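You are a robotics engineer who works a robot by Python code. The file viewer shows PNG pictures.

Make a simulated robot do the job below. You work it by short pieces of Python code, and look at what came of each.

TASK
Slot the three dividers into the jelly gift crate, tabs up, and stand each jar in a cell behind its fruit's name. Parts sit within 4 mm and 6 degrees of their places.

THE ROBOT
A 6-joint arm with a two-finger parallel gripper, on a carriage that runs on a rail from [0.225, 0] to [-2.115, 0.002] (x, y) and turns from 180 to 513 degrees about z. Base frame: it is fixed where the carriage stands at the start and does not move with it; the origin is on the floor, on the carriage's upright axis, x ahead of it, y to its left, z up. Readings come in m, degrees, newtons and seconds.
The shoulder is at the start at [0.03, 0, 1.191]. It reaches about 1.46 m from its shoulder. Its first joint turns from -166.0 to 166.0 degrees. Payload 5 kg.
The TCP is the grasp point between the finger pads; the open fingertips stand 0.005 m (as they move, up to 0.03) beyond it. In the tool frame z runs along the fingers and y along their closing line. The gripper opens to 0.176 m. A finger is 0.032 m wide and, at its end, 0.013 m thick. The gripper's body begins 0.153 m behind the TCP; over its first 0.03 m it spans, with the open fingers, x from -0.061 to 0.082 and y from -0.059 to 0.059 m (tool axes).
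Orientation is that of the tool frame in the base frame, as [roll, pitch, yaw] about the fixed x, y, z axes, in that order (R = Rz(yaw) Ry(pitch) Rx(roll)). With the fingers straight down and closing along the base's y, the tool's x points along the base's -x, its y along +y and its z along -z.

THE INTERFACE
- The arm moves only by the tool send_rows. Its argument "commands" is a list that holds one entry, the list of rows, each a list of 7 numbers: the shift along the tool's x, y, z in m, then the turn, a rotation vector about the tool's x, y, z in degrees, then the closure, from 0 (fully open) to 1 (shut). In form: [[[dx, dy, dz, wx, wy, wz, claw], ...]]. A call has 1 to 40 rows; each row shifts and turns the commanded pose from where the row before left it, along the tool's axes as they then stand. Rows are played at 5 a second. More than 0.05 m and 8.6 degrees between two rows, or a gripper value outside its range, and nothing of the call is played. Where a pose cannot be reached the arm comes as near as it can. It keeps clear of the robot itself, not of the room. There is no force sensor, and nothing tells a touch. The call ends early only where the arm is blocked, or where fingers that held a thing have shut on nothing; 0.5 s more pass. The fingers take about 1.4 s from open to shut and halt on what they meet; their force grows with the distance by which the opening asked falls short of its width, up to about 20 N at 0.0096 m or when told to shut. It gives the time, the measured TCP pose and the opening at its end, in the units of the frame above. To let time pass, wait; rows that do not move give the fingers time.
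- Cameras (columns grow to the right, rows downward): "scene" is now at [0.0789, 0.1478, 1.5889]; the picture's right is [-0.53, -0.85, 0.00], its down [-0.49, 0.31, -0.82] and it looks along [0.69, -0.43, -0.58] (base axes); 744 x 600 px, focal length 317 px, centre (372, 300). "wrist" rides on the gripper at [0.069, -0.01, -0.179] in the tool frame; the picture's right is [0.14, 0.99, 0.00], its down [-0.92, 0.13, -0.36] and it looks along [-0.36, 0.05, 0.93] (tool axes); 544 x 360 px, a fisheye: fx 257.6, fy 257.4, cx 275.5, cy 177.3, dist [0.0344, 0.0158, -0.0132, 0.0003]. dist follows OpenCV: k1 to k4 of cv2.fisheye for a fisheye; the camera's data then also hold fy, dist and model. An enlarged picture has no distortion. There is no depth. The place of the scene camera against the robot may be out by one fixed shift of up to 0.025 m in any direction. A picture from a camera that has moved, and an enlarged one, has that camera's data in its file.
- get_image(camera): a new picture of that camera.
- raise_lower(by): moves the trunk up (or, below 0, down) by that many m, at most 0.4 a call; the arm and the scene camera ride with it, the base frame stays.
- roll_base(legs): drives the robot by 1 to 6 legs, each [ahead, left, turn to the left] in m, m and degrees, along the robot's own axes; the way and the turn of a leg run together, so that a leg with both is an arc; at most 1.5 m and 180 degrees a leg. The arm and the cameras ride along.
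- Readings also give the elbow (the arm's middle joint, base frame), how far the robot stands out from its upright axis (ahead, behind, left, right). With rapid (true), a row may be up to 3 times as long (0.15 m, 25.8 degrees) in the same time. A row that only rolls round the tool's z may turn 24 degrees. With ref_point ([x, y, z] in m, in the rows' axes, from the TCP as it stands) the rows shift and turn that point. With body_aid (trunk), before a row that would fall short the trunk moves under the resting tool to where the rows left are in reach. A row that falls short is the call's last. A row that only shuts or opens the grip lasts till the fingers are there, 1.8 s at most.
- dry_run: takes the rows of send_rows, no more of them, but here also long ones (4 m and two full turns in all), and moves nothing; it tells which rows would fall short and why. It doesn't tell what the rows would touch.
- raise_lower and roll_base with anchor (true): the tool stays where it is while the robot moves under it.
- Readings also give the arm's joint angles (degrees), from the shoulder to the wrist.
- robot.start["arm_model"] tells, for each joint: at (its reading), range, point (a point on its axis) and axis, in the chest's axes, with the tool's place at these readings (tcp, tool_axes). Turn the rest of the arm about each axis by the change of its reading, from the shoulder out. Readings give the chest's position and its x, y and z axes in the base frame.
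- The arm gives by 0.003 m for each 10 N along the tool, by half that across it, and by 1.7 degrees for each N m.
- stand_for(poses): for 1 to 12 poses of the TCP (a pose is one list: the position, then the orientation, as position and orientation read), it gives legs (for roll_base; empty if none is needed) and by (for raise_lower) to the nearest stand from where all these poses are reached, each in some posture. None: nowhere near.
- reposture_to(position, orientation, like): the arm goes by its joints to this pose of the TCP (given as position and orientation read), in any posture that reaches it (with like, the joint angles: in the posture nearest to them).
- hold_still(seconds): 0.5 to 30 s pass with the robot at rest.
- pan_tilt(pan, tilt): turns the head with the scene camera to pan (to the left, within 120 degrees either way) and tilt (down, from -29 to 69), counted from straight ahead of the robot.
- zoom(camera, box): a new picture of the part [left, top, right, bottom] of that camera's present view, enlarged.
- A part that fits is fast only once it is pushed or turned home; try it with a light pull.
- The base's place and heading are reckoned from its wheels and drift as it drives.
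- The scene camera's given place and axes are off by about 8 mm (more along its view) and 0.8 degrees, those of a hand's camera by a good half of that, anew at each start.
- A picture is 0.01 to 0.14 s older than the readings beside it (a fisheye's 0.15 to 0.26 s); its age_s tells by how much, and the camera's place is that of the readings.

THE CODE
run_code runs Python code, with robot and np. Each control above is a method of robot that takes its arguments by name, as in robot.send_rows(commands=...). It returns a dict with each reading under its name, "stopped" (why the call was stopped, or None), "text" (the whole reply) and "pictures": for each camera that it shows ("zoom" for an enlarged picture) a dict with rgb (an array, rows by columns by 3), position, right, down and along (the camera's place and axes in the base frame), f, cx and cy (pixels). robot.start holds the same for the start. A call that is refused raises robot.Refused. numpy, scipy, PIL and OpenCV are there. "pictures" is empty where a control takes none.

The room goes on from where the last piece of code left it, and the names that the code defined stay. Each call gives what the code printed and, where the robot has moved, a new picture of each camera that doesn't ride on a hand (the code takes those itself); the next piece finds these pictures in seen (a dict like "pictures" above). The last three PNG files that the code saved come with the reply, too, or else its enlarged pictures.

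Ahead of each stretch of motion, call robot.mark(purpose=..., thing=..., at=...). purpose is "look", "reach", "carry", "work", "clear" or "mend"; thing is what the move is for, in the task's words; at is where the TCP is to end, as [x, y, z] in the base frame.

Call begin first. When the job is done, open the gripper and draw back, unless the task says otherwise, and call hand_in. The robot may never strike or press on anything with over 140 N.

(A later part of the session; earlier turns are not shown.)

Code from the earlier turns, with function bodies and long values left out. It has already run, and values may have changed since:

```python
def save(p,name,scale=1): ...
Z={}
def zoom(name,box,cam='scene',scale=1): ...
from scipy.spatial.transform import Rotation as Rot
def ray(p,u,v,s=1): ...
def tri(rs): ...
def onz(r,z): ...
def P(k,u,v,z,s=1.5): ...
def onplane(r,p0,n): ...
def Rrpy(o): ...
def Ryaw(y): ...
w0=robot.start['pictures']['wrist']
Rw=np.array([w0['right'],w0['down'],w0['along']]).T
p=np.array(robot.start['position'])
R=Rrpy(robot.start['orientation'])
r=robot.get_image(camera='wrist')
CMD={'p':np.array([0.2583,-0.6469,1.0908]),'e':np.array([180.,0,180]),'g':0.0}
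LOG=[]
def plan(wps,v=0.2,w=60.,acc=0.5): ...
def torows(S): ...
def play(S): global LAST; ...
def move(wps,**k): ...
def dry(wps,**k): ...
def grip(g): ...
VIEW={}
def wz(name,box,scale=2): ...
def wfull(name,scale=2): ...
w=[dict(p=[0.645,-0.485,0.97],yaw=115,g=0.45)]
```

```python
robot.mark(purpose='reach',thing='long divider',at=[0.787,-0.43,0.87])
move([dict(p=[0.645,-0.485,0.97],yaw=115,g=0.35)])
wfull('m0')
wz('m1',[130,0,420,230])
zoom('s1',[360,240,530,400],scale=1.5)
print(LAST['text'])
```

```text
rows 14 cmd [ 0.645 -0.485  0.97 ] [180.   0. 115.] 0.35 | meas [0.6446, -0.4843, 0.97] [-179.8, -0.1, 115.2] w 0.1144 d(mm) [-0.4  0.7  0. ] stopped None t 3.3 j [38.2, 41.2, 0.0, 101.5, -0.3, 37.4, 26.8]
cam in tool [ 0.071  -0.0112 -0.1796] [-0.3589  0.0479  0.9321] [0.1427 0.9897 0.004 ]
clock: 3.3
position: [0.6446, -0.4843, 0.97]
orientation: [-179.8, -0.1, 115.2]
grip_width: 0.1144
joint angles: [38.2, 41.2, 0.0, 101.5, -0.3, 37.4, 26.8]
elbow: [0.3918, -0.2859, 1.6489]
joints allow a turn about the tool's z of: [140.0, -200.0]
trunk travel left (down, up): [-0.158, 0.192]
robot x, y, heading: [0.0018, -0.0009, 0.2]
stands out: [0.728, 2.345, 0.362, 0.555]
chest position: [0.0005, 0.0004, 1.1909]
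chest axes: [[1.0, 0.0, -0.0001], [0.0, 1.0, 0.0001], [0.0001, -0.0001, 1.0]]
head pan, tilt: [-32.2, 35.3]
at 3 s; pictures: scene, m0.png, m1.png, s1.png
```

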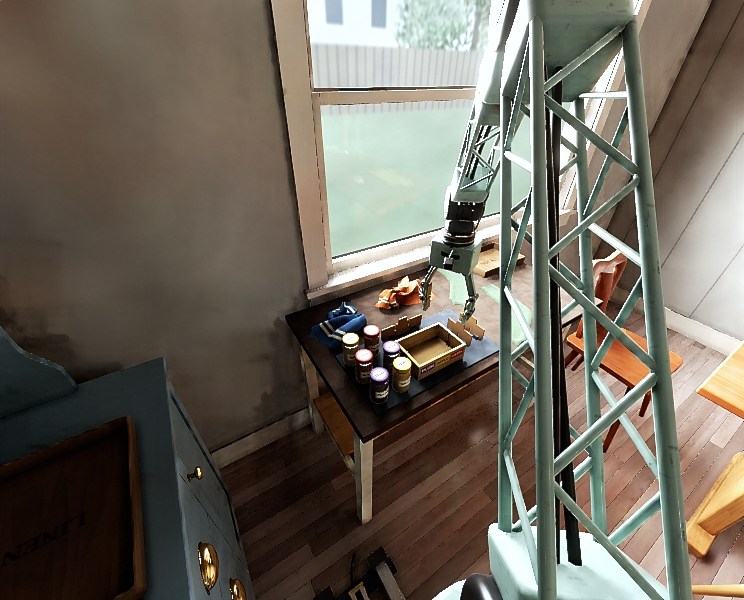

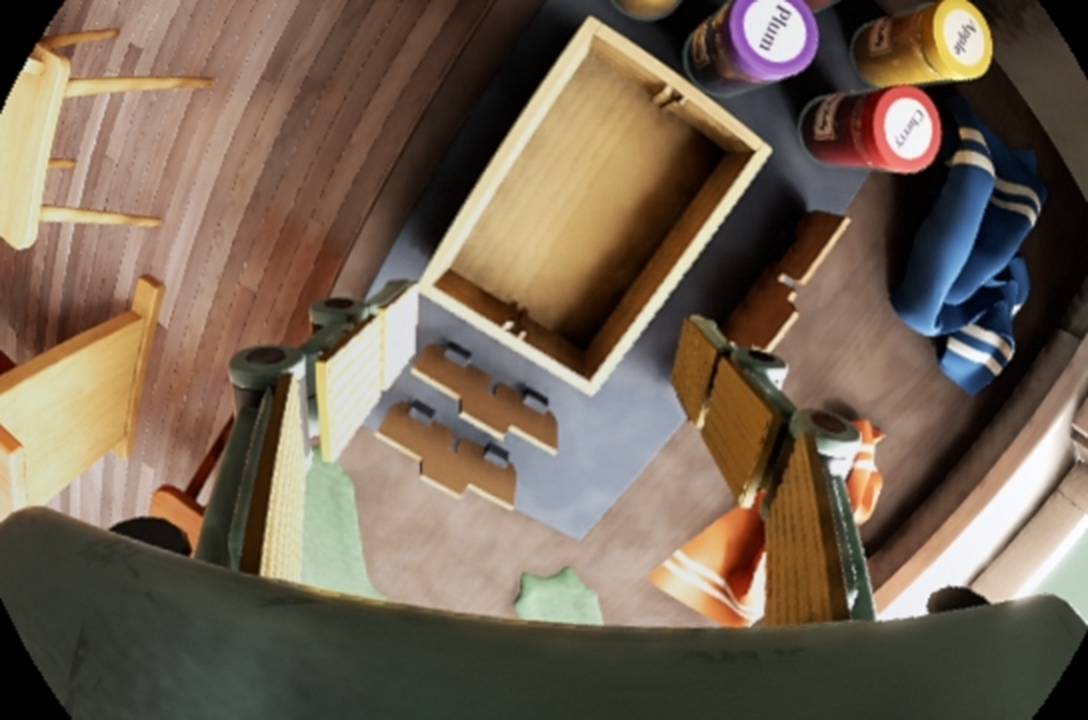

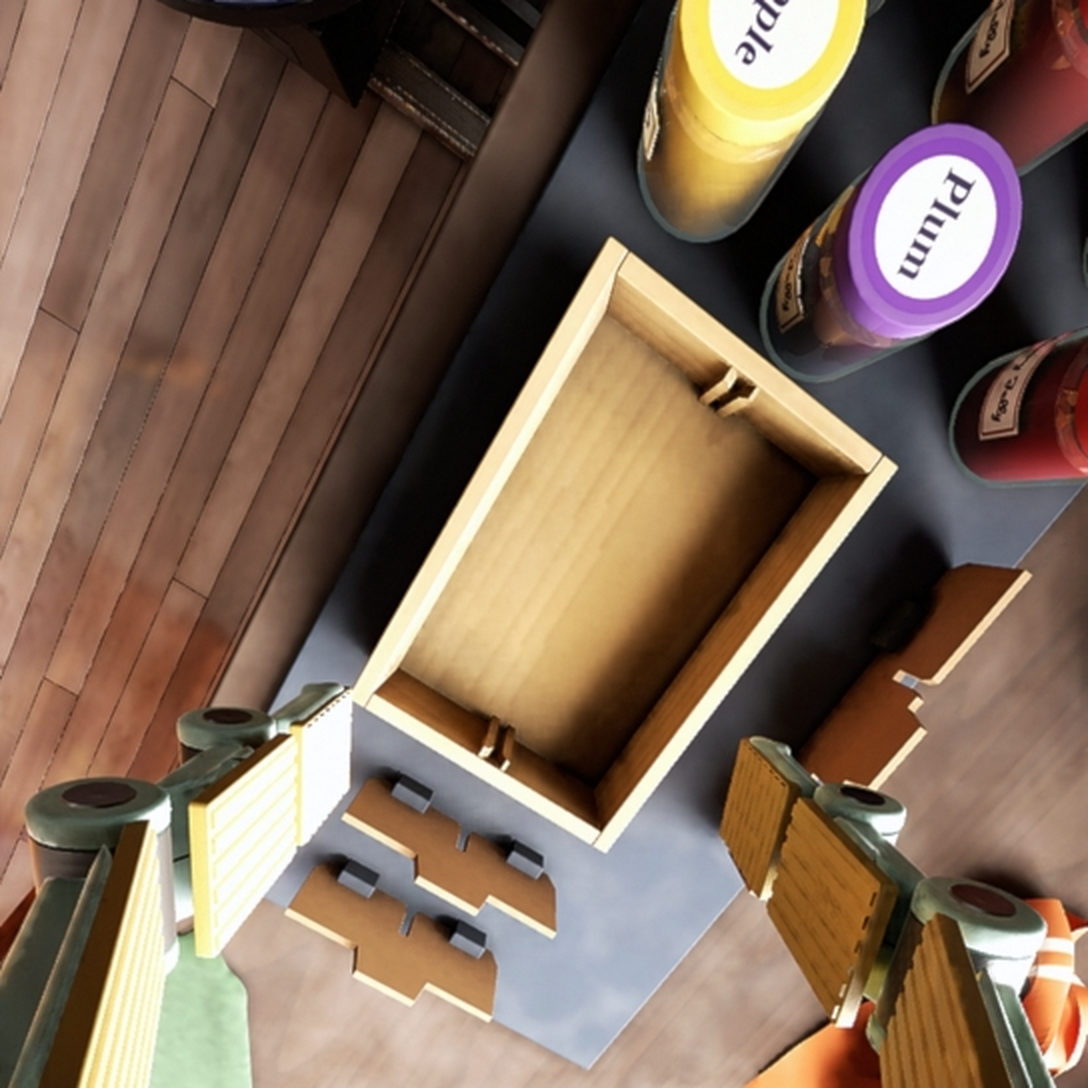

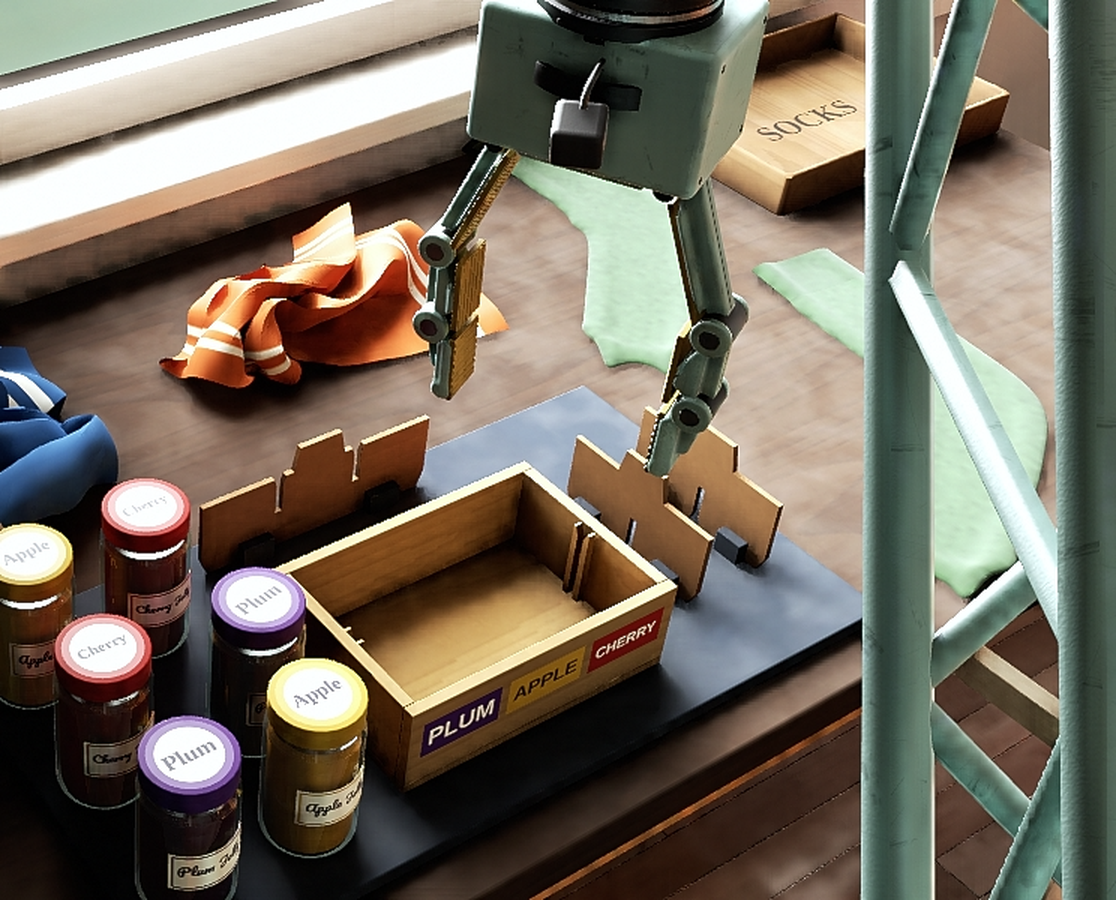

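```python
wz('m2',[200,0,400,205])
wz('m3',[180,135,310,265])
wz('m4',[285,0,395,100])
for k in ['m1','m2','m3','m4']: print(k,Z[k]['f'],Z[k]['cx'],Z[k]['cy'])
R=Rrpy(LAST['orientation']);z=Z['m0'];print(R.T@(z['position']-LAST['position']),R.T@z['along'],R.T@z['right'])
print({a:b for a,b in Z['s1'].items() if a!='rgb'})
```

```text
m1 366.8 273.0 396.3
m2 547.6 199.9 480.3
m3 1004.7 403.3 173.6
m4 968.1 -30.4 842.9
[ 0.0706 -0.0116 -0.1794] [-0.3607  0.0499  0.9313] [0.1392 0.9902 0.0008]
{'position': array([0.079 , 0.1477, 1.5889]), 'right': array([-0.5324, -0.8465,  0.    ]), 'down': array([-0.4894,  0.3078, -0.8159]), 'along': array([ 0.6907, -0.4344, -0.5781]), 'f': 1189.2, 'cx': 98.2, 'cy': 225.0, 'age_s': 0.118}
at 3 s; pictures: m2.png, m3.png, m4.png
```

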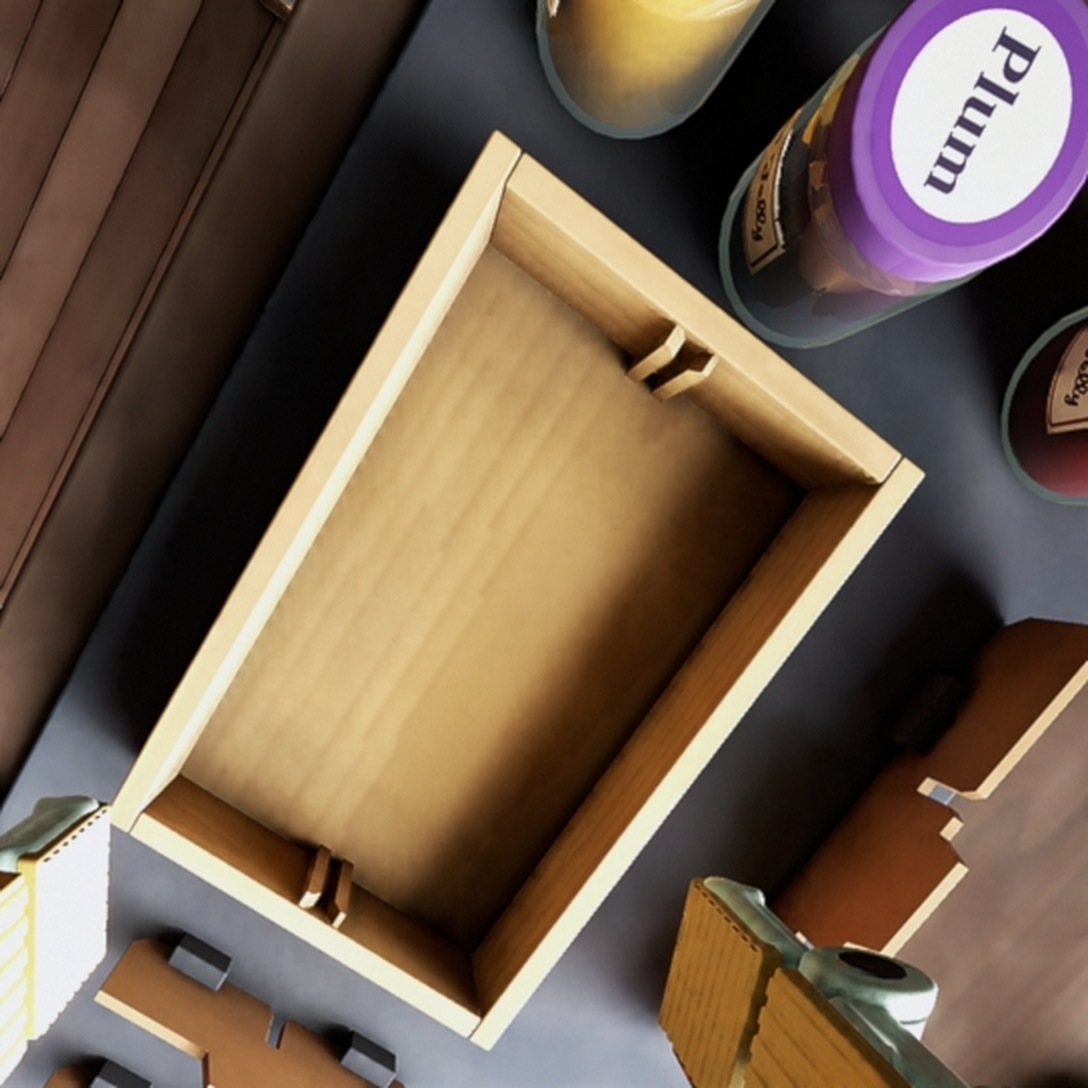

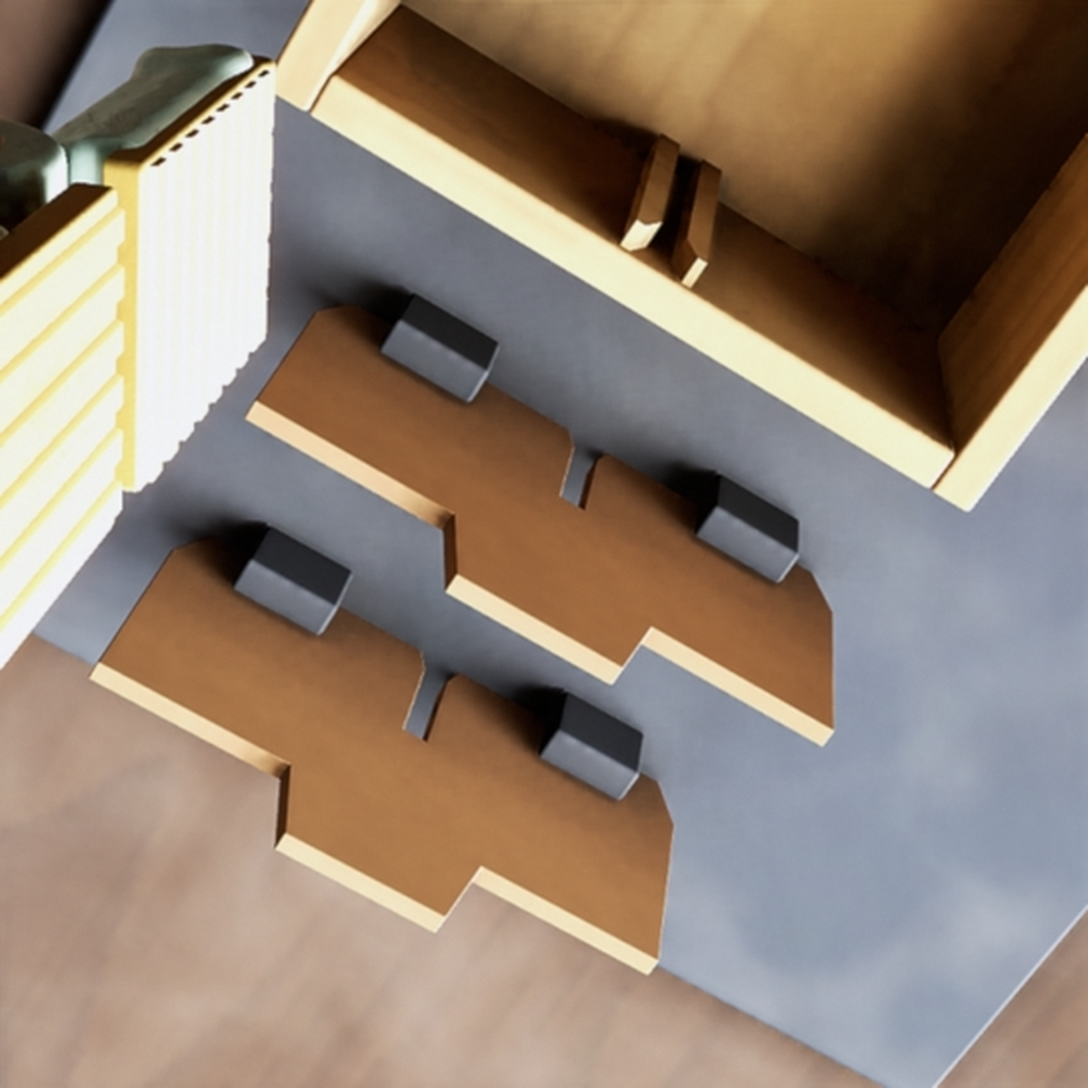

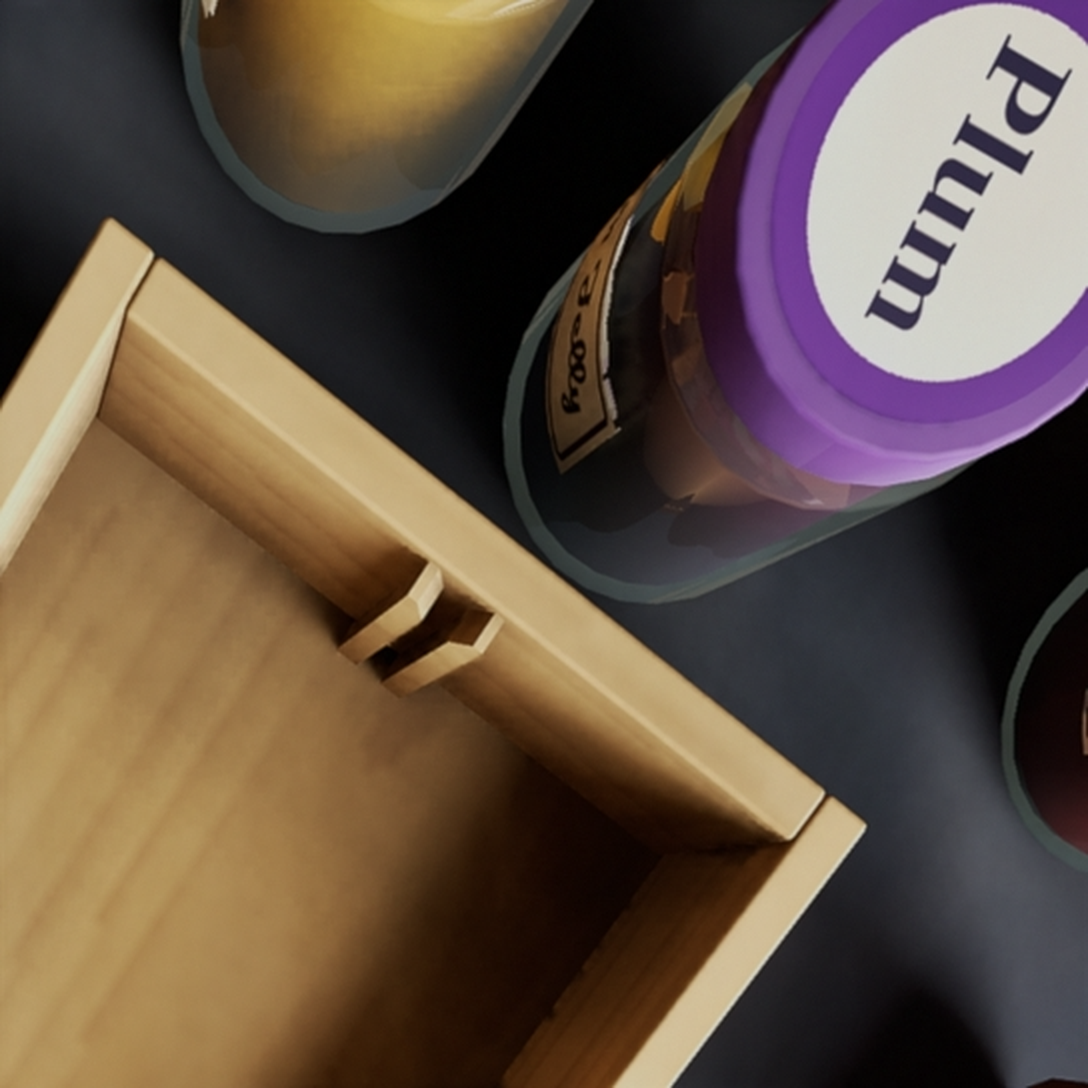

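```python
from scipy.optimize import least_squares
OBS={}
def add(k,**d): OBS.setdefault(k,{}).update(d)
add('m2',c_o_FP=(497,129),c_o_BP=(926,474),c_o_BC=(487,1051),c_i_FP=(508,186),c_i_BP=(880,484),c_i_BC=(480,1019),c_i_FC=(143,812),L_t_PF=(958,862),L_t_PB=(968,869))
add('m4',c_o_FP=(108,216),c_o_BP=(868,826),c_i_FP=(129,312),c_i_BP=(790,841),c_f_FP=(98,417))
add('m3',c_o_BC=(968,512),c_i_BC=(954,456),c_i_FC=(332,77),c_f_FC=(401,4),
 S1_e_FP=(256,401),S1_e_FC=(247,417),S1_e_BP=(833,731),S1_e_BC=(824,746),S1_t_FP=(456,574),S1_t_FC=(446,591),S1_t_BP=(622,668),S1_t_BC=(612,684),S1_b_FP=(454,514),S1_b_BP=(651,627),S1_s_FP=(560,496),S1_s_BP=(584,509),
 S2_e_FP=(99,662),S2_e_FC=(90,678),S2_e_BP=(658,959),S2_e_BC=(649,974),S2_t_FP=(285,833),S2_t_FC=(276,848),S2_t_BP=(445,917),S2_t_BC=(436,932),S2_b_FP=(290,765),S2_b_BP=(482,867),S2_s_FP=(403,728),S2_s_BP=(426,741))
add('m1',L_e_PF=(1023,570),L_e_PB=(1032,575))
add('w4',c_o_FP=(966,469),c_o_FC=(163,379),c_b_FP=(862,287),c_b_FC=(139,204),c_i_FP=(923,489),c_i_FC=(189,407))
add('w5',S1_e_FP=(685,561),S1_e_FC=(667,560),S1_t_FP=(657,785),S1_t_FC=(639,784),S1_t_BP=(637,897),S1_t_BC=(619,896),S2_e_FP=(398,529),S2_e_FC=(380,528),S2_t_FP=(369,754),S2_t_FC=(351,753))
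add('c',c_o_FP=(397,592),c_o_FC=(984,305),c_o_BC=(645,26),c_b_FP=(379,761),c_b_FC=(946,472),c_i_FP=(400,561),c_i_FC=(943,295),c_i_BC=(644,47),c_i_BP=(124,273))
add('b',S1_e_FP=(783,468),S1_e_FC=(793,461),S1_e_BP=(430,191),S1_e_BC=(439,185),S1_t_FP=(662,303),S1_t_FC=(672,296),S1_t_BP=(565,227),S1_t_BC=(575,222),S2_e_FP=(969,378),S2_e_FC=(979,372),S2_e_BP=(611,112),S2_e_BC=(620,107),S2_t_FP=(848,219),S2_t_FC=(858,212),S2_t_BP=(748,146),S2_t_BC=(758,141))
add('a',L_e_PF=(120,383),L_e_PB=(112,375),L_e_CF=(724,140),L_e_CB=(716,131),L_t_PF=(383,221),L_t_PB=(374,211),L_t_CF=(492,177),L_t_CB=(484,168),L_s_PF=(324,389),L_s_CF=(530,306))
SC={k:1.5 for k in ['a','b','c','d','g','s1']}
def stop(k): return k[0] if k in VIEW else None
PAR=dict(z0=.79,cx=.645,cy=-.439,ca=-1.,Wo=.069,Lo=.099,H=.061,t=.007,tf=.006,
 Lx=.787,Ly=-.43,La=-1.,Ll=.091,h=.057,ht=.075,tt=.0165,tb=.021,th=.004,sl=.0315,hs=.028,sw=.0025,hs2=.029,
 S1x=.657,S1y=-.592,S1a=0.,S2x=.657,S2y=-.653,S2a=0.,Sl=.06)
PRI={}
for i in range(3):
    PAR[f'sp{i}']=0;PRI[f'sp{i}']=.02;PAR[f'sr{i}']=0;PRI[f'sr{i}']=1.
    PAR[f'hp{i}']=0;PRI[f'hp{i}']=.004;PAR[f'hr{i}']=0;PRI[f'hr{i}']=.5
def Rz(a): return Rot.from_euler('z',a,degrees=True).as_matrix()
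def mpt(n,q):
    o,k,s=n.split('_');sx=1 if 'B' in s else -1;sy=1 if 'P' in s else -1
    if o=='X': return np.array([q[f'X{k}{i}'] for i in range(3)])
    if o=='J': return np.array([q[f'J{k}x'],q[f'J{k}y'],q['z0']+q['Jh']])
    if o=='c':
        ins=q['t'] if k in 'if' else 0
        l=[sx*(q['Wo']-ins),sy*(q['Lo']-ins),{'o':q['H'],'i':q['H'],'b':0,'f':q['tf']}[k]]
    elif o=='L':
        a,z={'e':(q['Ll'],q['h']),'t':(q['tt'],q['ht']),'b':(q['tb'],q['h']),'s':(q['sl'],q['hs'])}[k];l=[sx*q['th']/2,sy*a,z]
    else:
        a,z={'e':(q['Sl'],q['h']),'t':(q['tt'],q['ht']),'b':(q['tb'],q['h']),'s':(q['sw'],q['hs2'])}[k];l=[sx*a,sy*q['th']/2,z]
    a=np.radians(q[o+'a']);c,s_=np.cos(a),np.sin(a)
    return np.array([q[o+'x']+c*l[0]-s_*l[1],q[o+'y']+s_*l[0]+c*l[1],q['z0']+l[2]])
def cam(k,q=None):
    q=q or PAR;z=Z[k];R=np.array([z['right'],z['down'],z['along']]).T
    U,_,Vt=np.linalg.svd(R);R=U@Vt
    pre='h' if k in VIEW else 's'
    p=z['position']+R@[q[f'{pre}p{i}'] for i in range(3)]
    R=R@Rot.from_rotvec([q[f'{pre}r{i}'] for i in range(3)],degrees=True).as_matrix()
    if k in VIEW:
        s=stop(k)
        p=p+[q.get(f'v{s}p{i}',0) for i in range(3)]
        R=Rot.from_rotvec([q.get(f'v{s}r{i}',0) for i in range(3)],degrees=True).as_matrix()@R
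    d=dict(z);d.update(position=p,right=R[:,0],down=R[:,1],along=R[:,2]);d['s']=VIEW[k]['s'] if k in VIEW else SC.get(k,1.5);return d
def proj(c,X):
    d=np.atleast_2d(X)-c['position'];z=d@c['along']
    u=np.c_[d@c['right']/z*c['f']+c['cx'],d@c['down']/z*c['f']+c['cy']]
    return (u+.5)*c['s']-.5
def cray(k,u,v):
    c=cam(k);return ray(c,u,v,c['s'])
def BA(sp=.0007,sr=.08,show=True):
    for k in OBS:
        if k in VIEW:
            for i in range(3):
                PAR.setdefault(f'v{stop(k)}p{i}',0);PRI[f'v{stop(k)}p{i}']=sp
                PAR.setdefault(f'v{stop(k)}r{i}',0);PRI[f'v{stop(k)}r{i}']=sr
    ks=list(PAR);x0=np.array([PAR[k] for k in ks],float)
    def res(x):
        q=dict(zip(ks,x));r=[]
        for k,d in OBS.items():
            c=cam(k,q);r.append((proj(c,np.array([mpt(n,q) for n in d]))-np.array(list(d.values()))).ravel()/1.2)
        r.append([q[k]/s for k,s in PRI.items()]);r.append((x-x0)*1e-2)
        for f in EXTRA: r.append(f(q))
        return np.concatenate(r)
    s=least_squares(res,x0,x_scale='jac');PAR.update(zip(ks,s.x))
    sd=np.sqrt(np.diag(np.linalg.inv(s.jac.T@s.jac)))
    if show:
        print(' '.join(f'{k}={v:.4f}({e:.4f})' for k,v,e in zip(ks,s.x,sd)))
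        for k,d in OBS.items():
            e=proj(cam(k),np.array([mpt(n,PAR) for n in d]))-np.array(list(d.values()));n=np.linalg.norm(e,axis=1)
            print(k,'rms %.2f'%np.sqrt((n**2).mean()),[(a,np.round(b,1)) for a,b,c in zip(d,e,n) if c>3])
EXTRA=[]
BA()
```

```text
z0=0.7827(0.0048) cx=0.6407(0.0026) cy=-0.4349(0.0030) ca=-0.1897(0.3324) Wo=0.0666(0.0004) Lo=0.0976(0.0006) H=0.0617(0.0005) t=0.0077(0.0001) tf=0.0072(0.0007) Lx=0.7809(0.0030) Ly=-0.4252(0.0033) La=-0.1338(0.3522) Ll=0.0889(0.0006) h=0.0558(0.0005) ht=0.0740(0.0006) tt=0.0160(0.0001) tb=0.0200(0.0002) th=0.0036(0.0001) sl=0.0306(0.0003) hs=0.0278(0.0005) sw=0.0026(0.0001) hs2=0.0283(0.0004) S1x=0.6552(0.0020) S1y=-0.5853(0.0022) S1a=-0.2147(0.3428) S2x=0.6550(0.0017) S2y=-0.6456(0.0019) S2a=-0.1362(0.3494) Sl=0.0584(0.0004) sp0=0.0080(0.0068) sr0=-0.2439(0.0882) hp0=0.0018(0.0028) hr0=0.0782(0.0992) sp1=0.0103(0.0044) sr1=-0.3448(0.2775) hp1=-0.0023(0.0031) hr1=-0.1366(0.1380) sp2=0.0273(0.0073) sr2=-0.6767(0.1978) hp2=-0.0019(0.0038) hr2=0.1395(0.3089) vmp0=0.0001(0.0007) vmr0=-0.0438(0.0710) vmp1=0.0001(0.0007) vmr1=-0.0154(0.0705) vmp2=0.0001(0.0006) vmr2=-0.0039(0.0676) vwp0=-0.0001(0.0007) vwr0=0.0026(0.0698) vwp1=-0.0000(0.0007) vwr1=0.0479(0.0720) vwp2=-0.0001(0.0006) vwr2=-0.0005(0.0673)
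m2 rms 1.37 []
m4 rms 2.52 [('c_o_FP', array([3.5, 0.9])), ('c_i_FP', array([-3.3,  1.8]))]
m3 rms 1.03 []
m1 rms 1.56 []
w4 rms 1.89 [('c_b_FC', array([-3.7,  0.5]))]
w5 rms 1.01 []
c rms 2.60 [('c_b_FP', array([-4.9,  1.8]))]
b rms 1.09 []
a rms 1.34 []
at 3 s; pictures: none, as the robot has not moved
```

```python
robot.mark(purpose='reach',thing='long divider',at=[0.781,-0.425,0.862])
move([dict(p=[0.781,-0.4255,0.915],yaw=90,g=0.76)],v=0.18)
wfull('n0')
wz('n1',[120,20,380,280])
zoom('s2',[374,275,448,335],scale=1.5)
```

```text
rows 7 cmd [ 0.781  -0.4255  0.915 ] [180.   0.  90.] 0.76 | meas [0.7805, -0.4278, 0.9167] [180.0, 0.1, 90.0] w 0.0422 d(mm) [-0.5 -2.3  1.7] stopped None t 5.2 j [29.6, 49.6, 0.0, 90.0, -0.1, 40.5, 60.6]
cam in tool [ 0.0683 -0.0102 -0.1797] [-0.3607  0.0502  0.9313] [0.1386 0.9904 0.0003]
at 5 s; pictures: scene, n0.png, n1.png, s2.png
```

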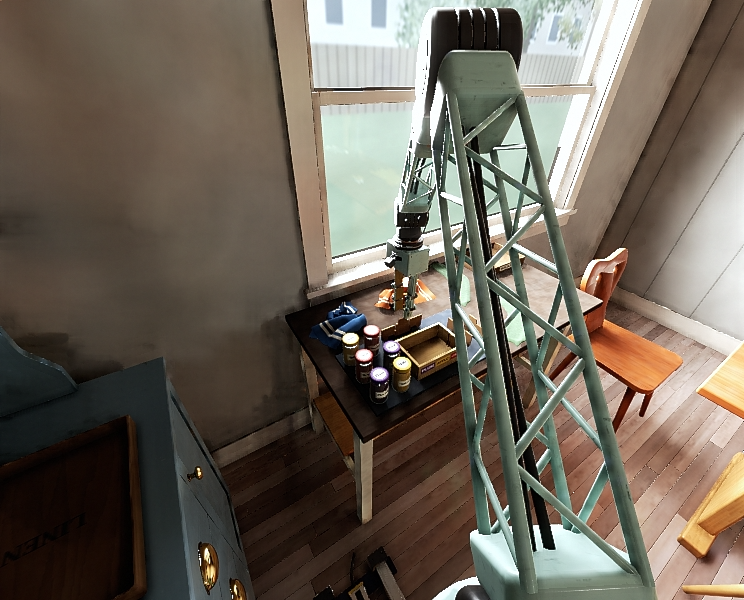

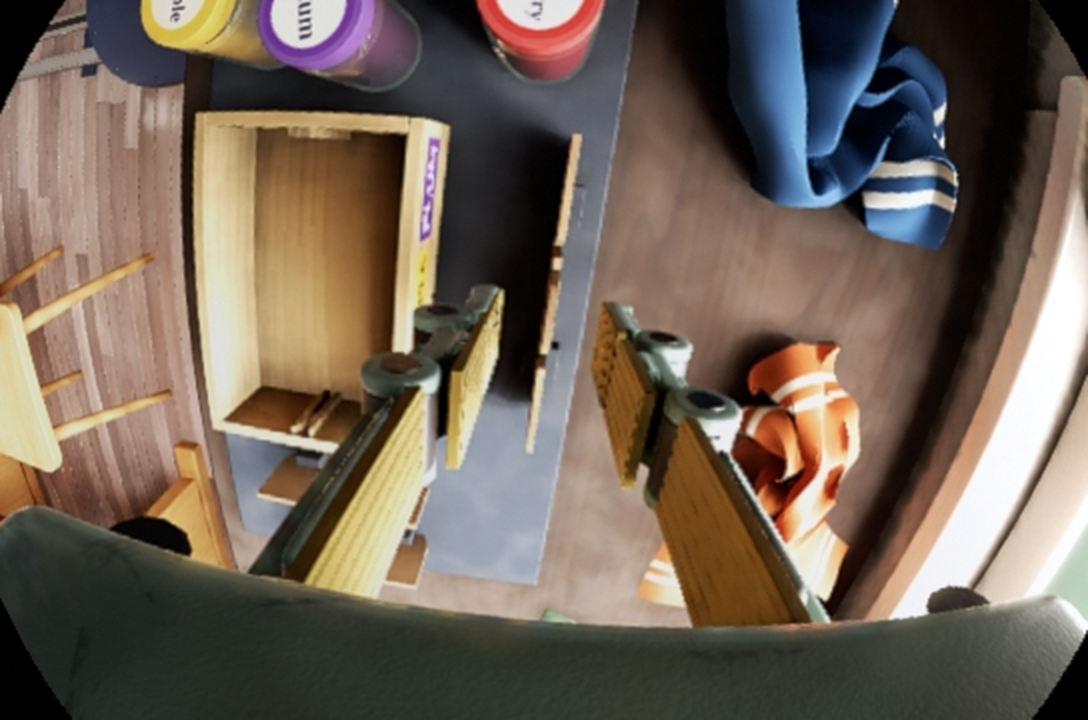

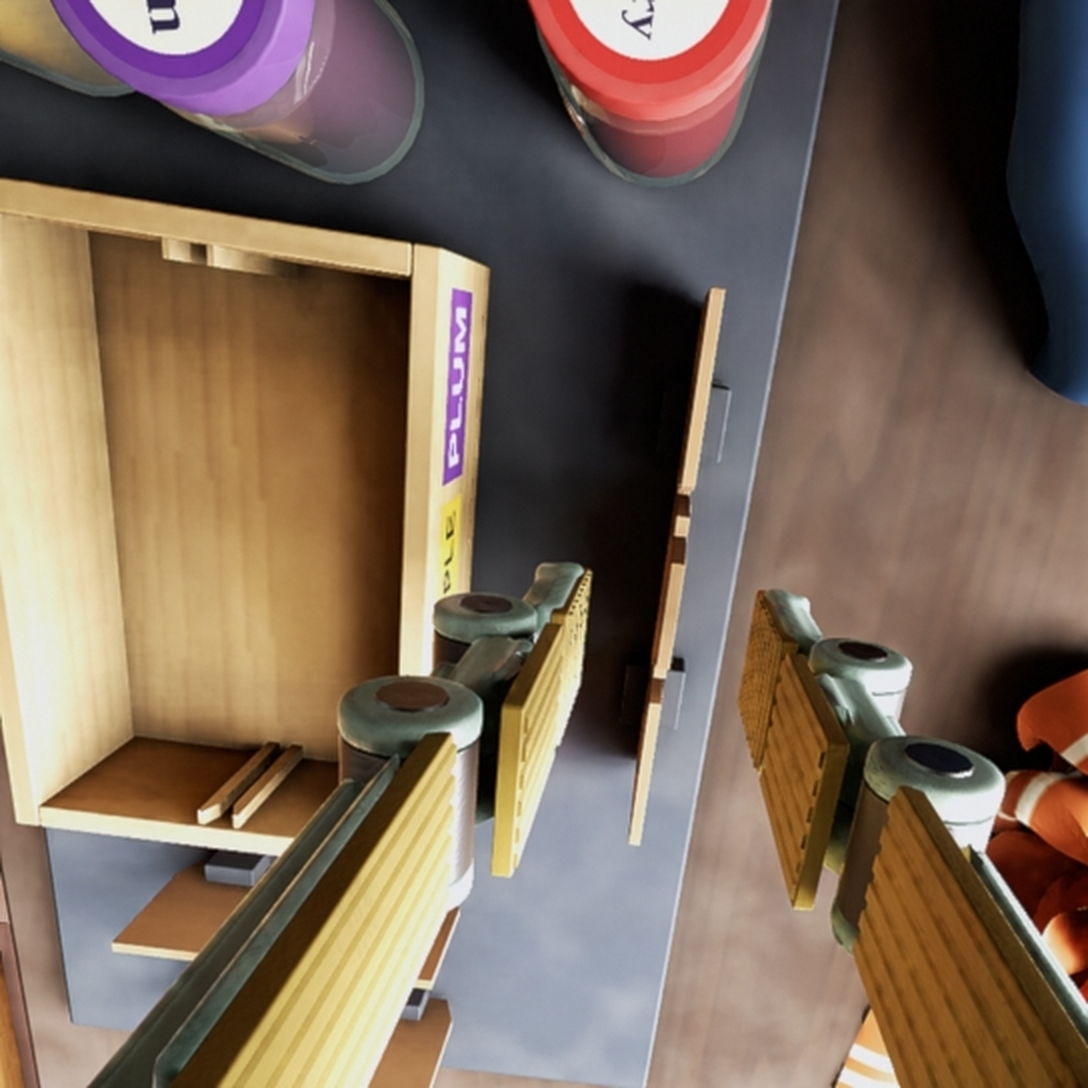

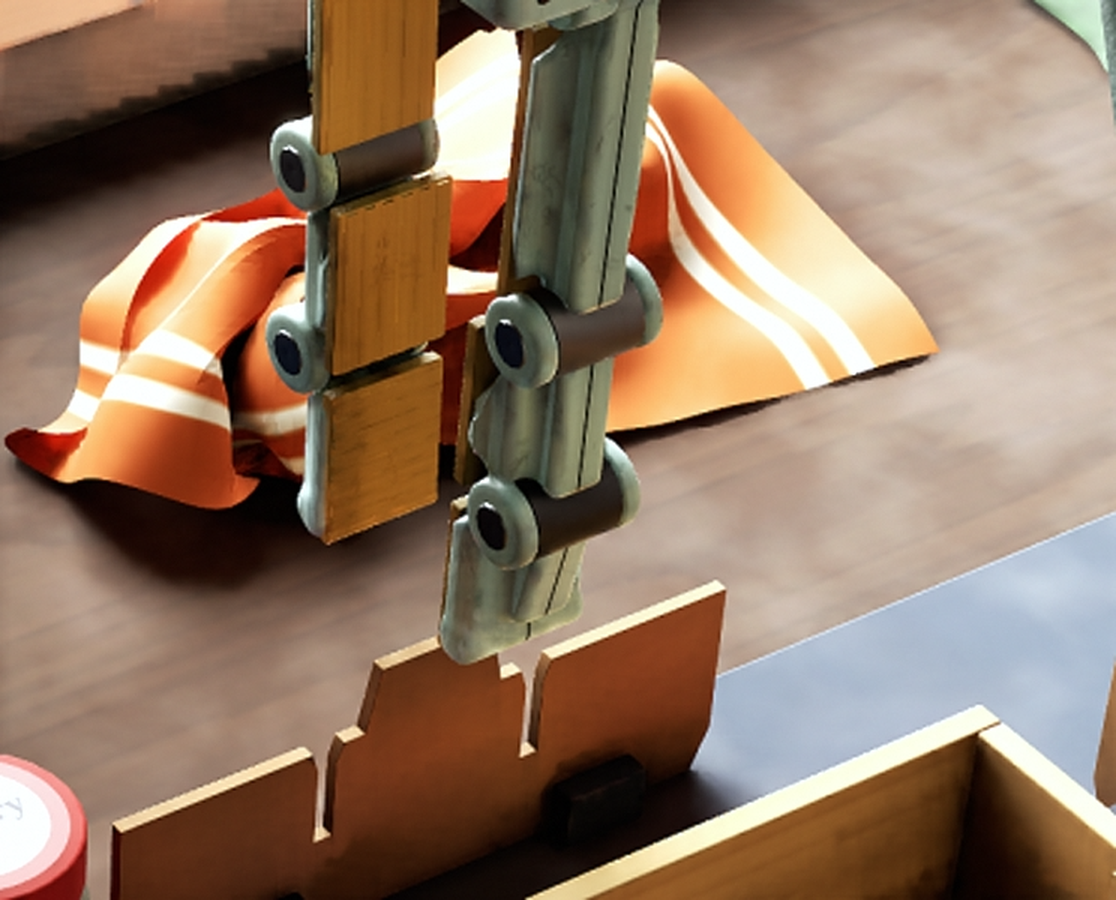

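```python
wz('n2',[190,58,366,234])
wz('n3',[70,40,250,230])
wz('n4',[228,125,328,225])
```

```text
at 5 s; pictures: n2.png, n3.png, n4.png
```

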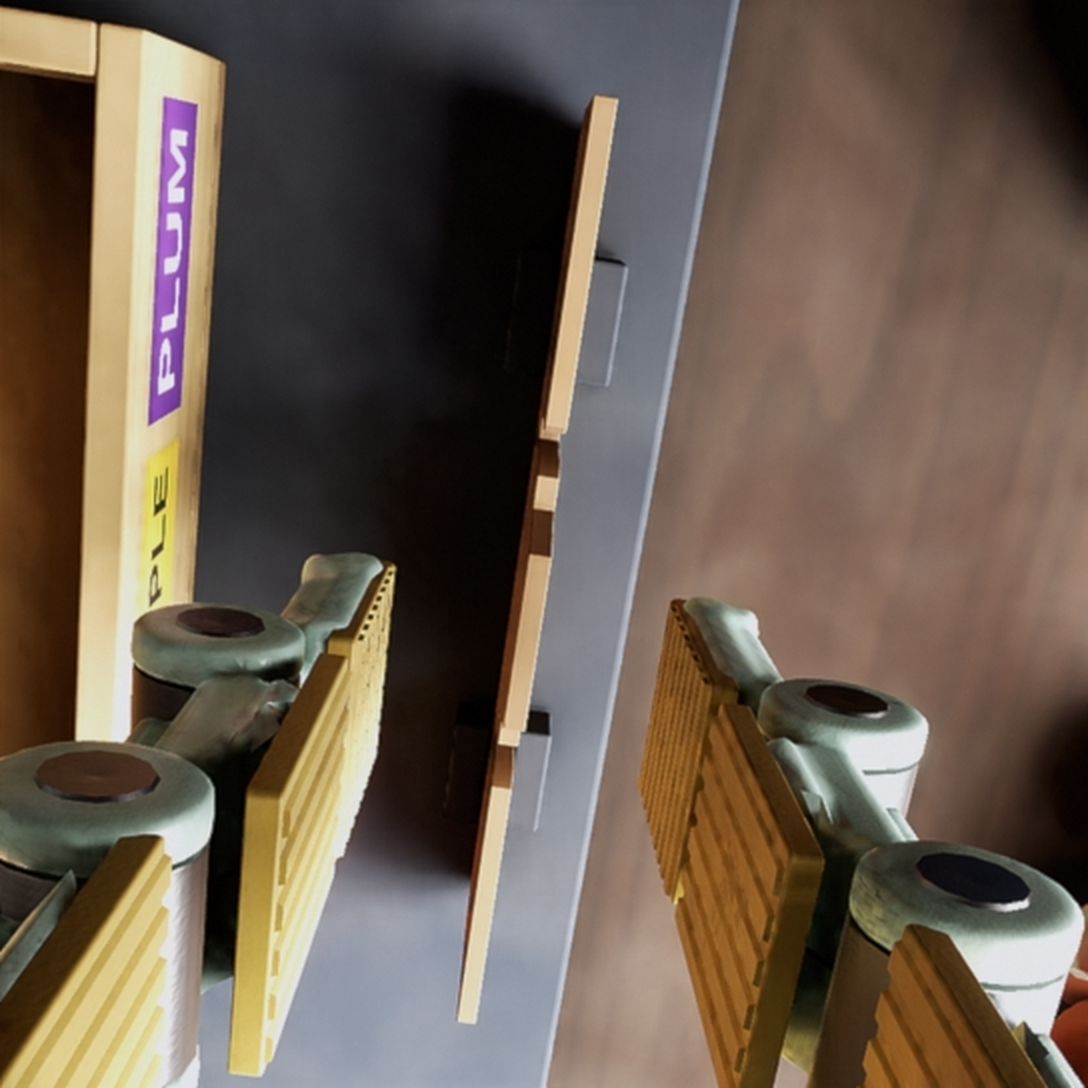

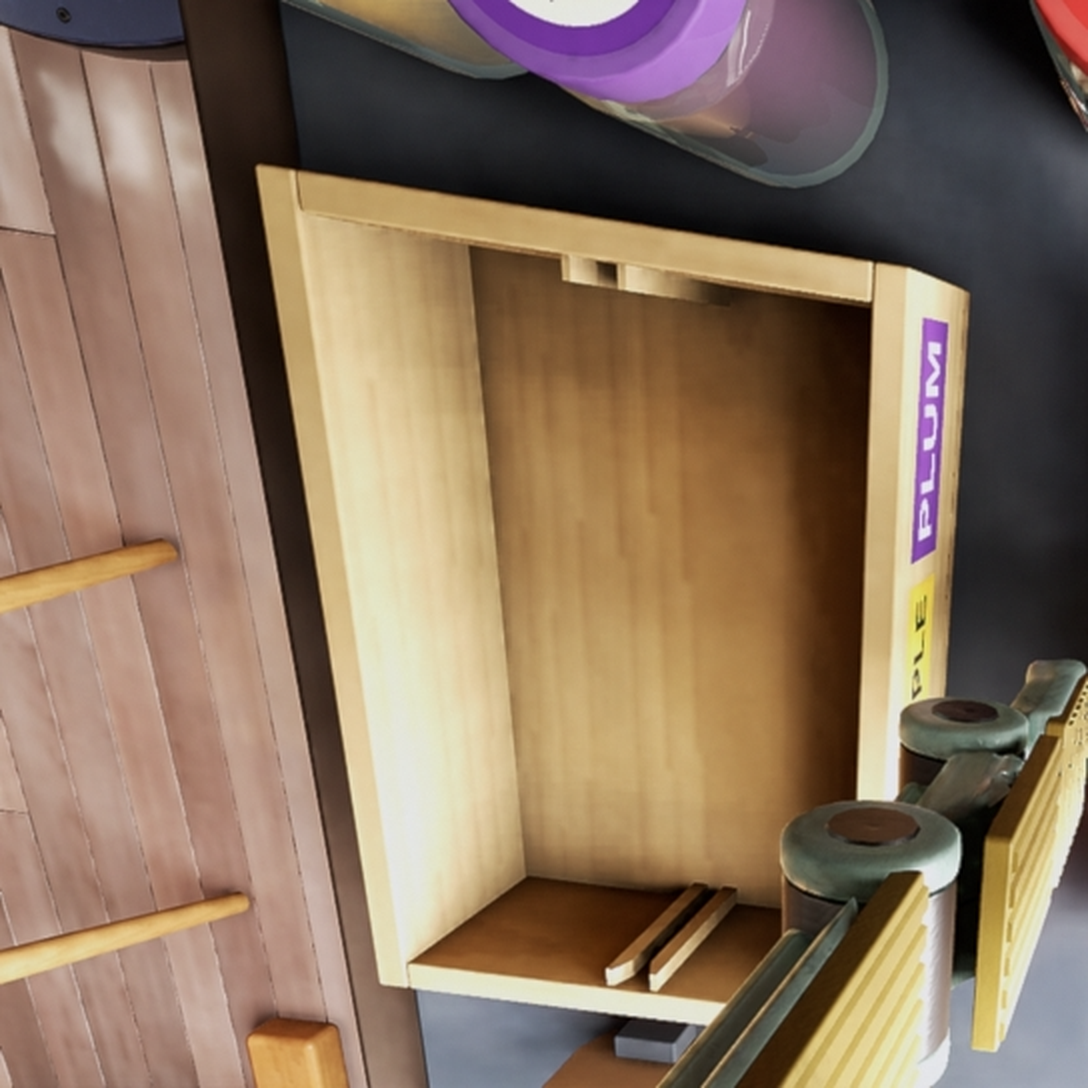

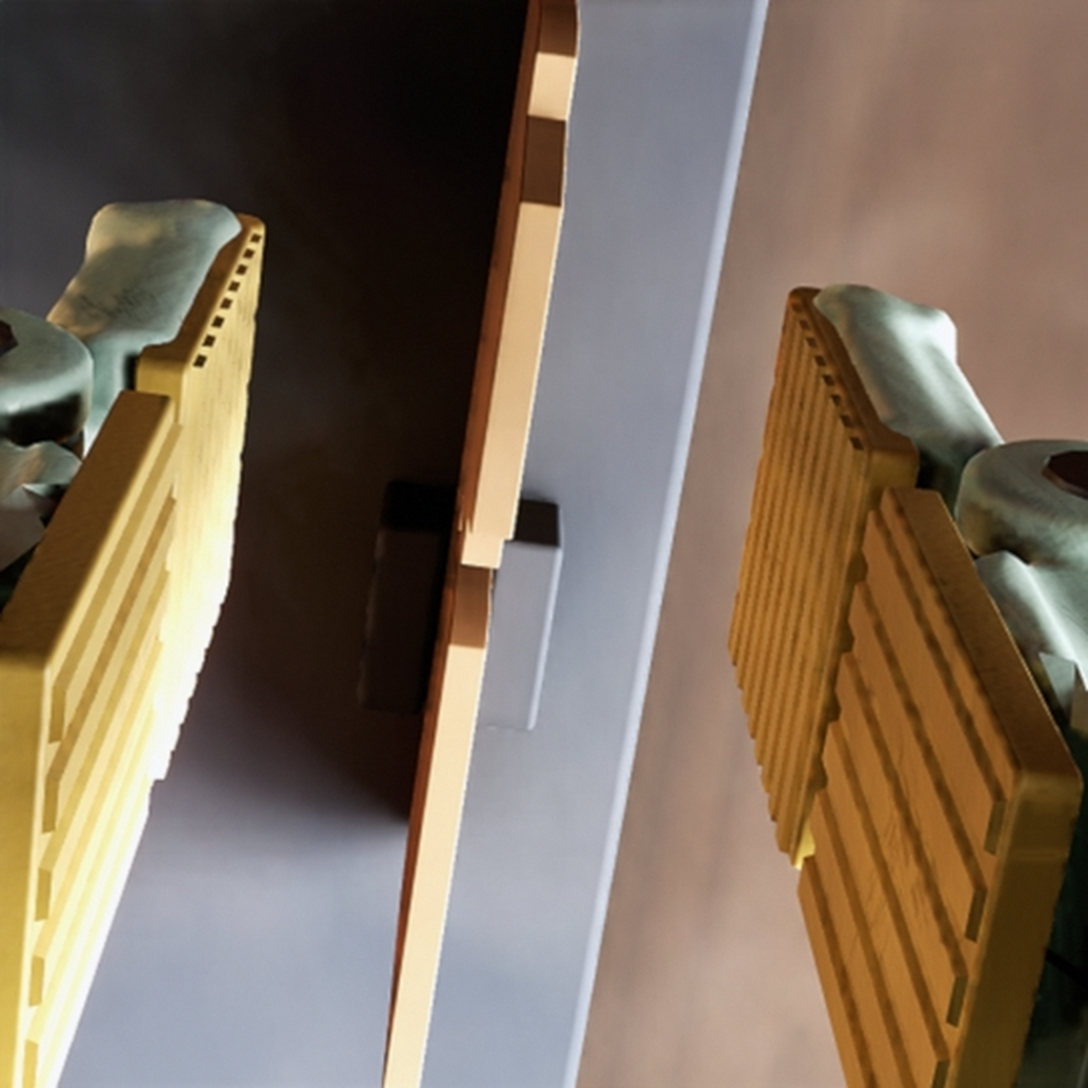

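```python
add('n2',L_e_PF=(594,96),L_e_PB=(618,98),L_e_CF=(458,1022),L_e_CB=(475,1024),L_t_PF=(529,554),L_t_PB=(551,557),c_o_BP=(143,29),c_i_BP=(96,78),c_b_BP=(226,63))
add('n3',c_o_FP=(256,164),c_i_FP=(301,210),c_o_BP=(909,266),c_i_BP=(872,303),c_o_FC=(381,985),c_i_FC=(408,963),c_f_FC=(526,877),c_b_BP=(970,292))
add('n4',L_t_PF=(521,202),L_t_PB=(560,207),L_t_CF=(473,533),L_t_CB=(512,539),L_b_PF=(528,115),L_b_PB=(566,121))
add('n1',S1_e_FP=(112,943),S1_e_FC=(113,951))
HT=np.array([0.069,-0.0103,-0.1794]);_a=np.array([-0.3607,0.050,0.9313]);_r=np.array([0.139,0.9903,0.0006]);_a/=np.linalg.norm(_a);_r-=_a*(_r@_a);_r/=np.linalg.norm(_r)
HR=np.array([_r,np.cross(_a,_r),_a]).T
def toolpose(k,q=None):
    q=q or {}
    z=Z[k];R=np.array([z['right'],z['down'],z['along']]).T@HR.T
    s=stop(k)
    R=Rot.from_rotvec([q.get(f'v{s}r{i}',0) for i in range(3)],degrees=True).as_matrix()@R
    return z['position']+[q.get(f'v{s}p{i}',0) for i in range(3)]-R@HT,R
for k in ['w1','m1','n1']:
    p,R=toolpose(k);print(k,p,p-VIEW[k]['p'],Rot.from_matrix(R).as_euler('xyz',degrees=True))
# fingertip corners: (picture, pose picture, sx, sy, width, tip param, pixel, sigma px)
FO=[('n4','n1',1,1,.0422,'f42',(790,291),4),('n4','n1',-1,1,.0422,'f42',(728,645),5),('n4','n1',1,-1,.0422,'f42',(264,222),4),('n4','n1',-1,-1,.0422,'f42',(229,585),6),
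('s2','n1',1,1,.0422,'f42',(331,544),2),('s2','n1',-1,1,.0422,'f42',(437,501),2),
('w2','w1',1,-1,.176,'f176',(663,223),3),('w2','w1',-1,-1,.176,'f176',(668,378),3),('w3','w1',1,1,.176,'f176',(135,158),3),('w3','w1',-1,1,.176,'f176',(96,291),3),
('g','w1',-1,-1,.176,'f176',(470,597),2),('g','w1',1,-1,.176,'f176',(571,646),2),
('m3','m1',1,-1,.1144,'f114',(275,63),3),('m3','m1',-1,-1,.1144,'f114',(266,338),4),('m2','m1',1,1,.1144,'f114',(693,880),3),('m2','m1',-1,1,.1144,'f114',(660,1018),3),
('s1','m1',1,1,.1144,'f114',(450,400),2),('s1','m1',-1,1,.1144,'f114',(473,371),2)]
PAR.update(f42=.03,f176=.005,f114=.022,fw=.0158,f42w=0,f176w=0,f114w=0)
def fres(q):
    r=[]
    for k,pk,sx,sy,w,t,px,sg in FO:
        p,R=toolpose(pk,q);r+=list((proj(cam(k,q),p+R@[sx*q['fw'],sy*(w+q[t+'w'])/2,q[t]])[0]-px)/sg)
    return np.array(r+[(q['f176']-.005)/.0007,(q['fw']-.0158)/.0003,q['f42w']/.001,q['f176w']/.001,q['f114w']/.001])
EXTRA=[fres];BA();print(np.round(fres(PAR),1))
```

```text
w1 [ 0.2572 -0.6457  1.0921] [-0.0011  0.0012  0.0013] [179.9691  -0.0876 179.8902]
m1 [ 0.6428 -0.4834  0.9701] [-0.0022  0.0016  0.0001] [-179.7922   -0.1     115.212 ]
n1 [ 0.7811 -0.4262  0.9153] [ 0.0001 -0.0007  0.0003] [179.9784  -0.0008  89.9758]
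z0=0.7867(0.0011) cx=0.6418(0.0005) cy=-0.4360(0.0005) ca=-0.6314(0.0984) Wo=0.0665(0.0001) Lo=0.0975(0.0002) H=0.0618(0.0003) t=0.0077(0.0001) tf=0.0072(0.0005) Lx=0.7820(0.0006) Ly=-0.4276(0.0006) La=-0.5721(0.1121) Ll=0.0888(0.0002) h=0.0560(0.0003) ht=0.0741(0.0003) tt=0.0160(0.0000) tb=0.0200(0.0001) th=0.0036(0.0001) sl=0.0306(0.0002) hs=0.0279(0.0004) sw=0.0026(0.0001) hs2=0.0285(0.0004) S1x=0.6551(0.0005) S1y=-0.5865(0.0005) S1a=-0.6611(0.1237) S2x=0.6545(0.0006) S2y=-0.6467(0.0006) S2a=-0.5929(0.1347) Sl=0.0584(0.0001) sp0=0.0029(0.0020) sr0=-0.1821(0.0685) hp0=0.0031(0.0003) hr0=0.0356(0.0673) sp1=0.0065(0.0014) sr1=0.0050(0.1040) hp1=-0.0007(0.0004) hr1=-0.3217(0.0704) sp2=0.0282(0.0018) sr2=-0.4087(0.0595) hp2=-0.0053(0.0009) hr2=0.4216(0.0871) vmp0=0.0002(0.0005) vmr0=-0.0354(0.0610) vmp1=-0.0009(0.0005) vmr1=-0.0361(0.0628) vmp2=0.0001(0.0005) vmr2=-0.1203(0.0523) vwp0=-0.0001(0.0007) vwr0=0.0964(0.0637) vwp1=0.0004(0.0006) vwr1=0.0973(0.0614) vwp2=-0.0004(0.0006) vwr2=-0.0323(0.0552) f42=0.0309(0.0010) f176=0.0051(0.0007) f114=0.0250(0.0011) fw=0.0157(0.0001) f42w=0.0004(0.0004) f176w=0.0003(0.0007) f114w=0.0011(0.0005) vnp0=-0.0001(0.0006) vnr0=-0.0702(0.0622) vnp1=0.0005(0.0006) vnr1=0.1276(0.0652) vnp2=0.0003(0.0005) vnr2=0.1768(0.0540)
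m2 rms 1.44 []
m4 rms 2.54 [('c_o_FP', array([3.2, 0.9])), ('c_i_FP', array([-3.6,  1.8]))]
m3 rms 1.03 []
m1 rms 1.61 []
w4 rms 1.83 [('c_b_FC', array([-3.6,  0. ]))]
w5 rms 1.03 []
c rms 2.58 [('c_b_FP', array([-5.,  2.]))]
b rms 1.15 []
a rms 1.36 []
n2 rms 1.61 []
n3 rms 1.41 []
n4 rms 0.96 []
n1 rms 0.72 []
[-0.5 -0.2 -0.2 -0.1  0.3  0.3  0.  -0.3 -1.1 -0.4 -0.4 -0.   0.5  0.3
  0.5 -0.1  0.6  0.1 -0.2  0.3  0.6  0.3  0.1 -0.1  0.  -0.2 -0.2 -0.2
 -0.1  0.1 -0.5  1.7  1.   0.2  1.   1.   0.2 -0.2  0.4  0.3  1.1]
at 5 s; pictures: none, as the robot has not moved
```

```python
robot.mark(purpose='reach',thing='long divider',at=[0.782,-0.4275,0.861])
move([dict(p=[0.782,-0.4275,0.861],yaw=89.35,g=0.84)],v=0.1)
grip(1.0)
wz('o1',[170,15,390,260])
p,R=toolpose('o1');print(p,Rot.from_matrix(R).as_euler('xyz',degrees=True))
zoom('s3',[370,290,444,350],scale=1.5)
```

```text
rows 4 cmd [ 0.782  -0.4275  0.861 ] [180.     0.    89.35] 0.84 | meas [0.7817, -0.4272, 0.8623] [-179.8, -0.1, 89.5] w 0.0298 d(mm) [-0.3  0.3  1.3] stopped None t 6.3 j [29.6, 53.2, 0.0, 90.0, -0.1, 37.0, 61.0]
rows 1 cmd [ 0.782  -0.4275  0.861 ] [180.     0.    89.35] 1.0 | meas [0.7815, -0.4271, 0.8625] [-179.9, 0.0, 89.5] w 0.0038 d(mm) [-0.5  0.4  1.5] stopped None t 7.0 j [29.6, 53.1, 0.0, 90.0, -0.1, 37.0, 61.0]
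[ 0.7803 -0.4257  0.8619] [-179.8717   -0.1486   89.3931]
at 7 s; pictures: scene, o1.png, s3.png
```

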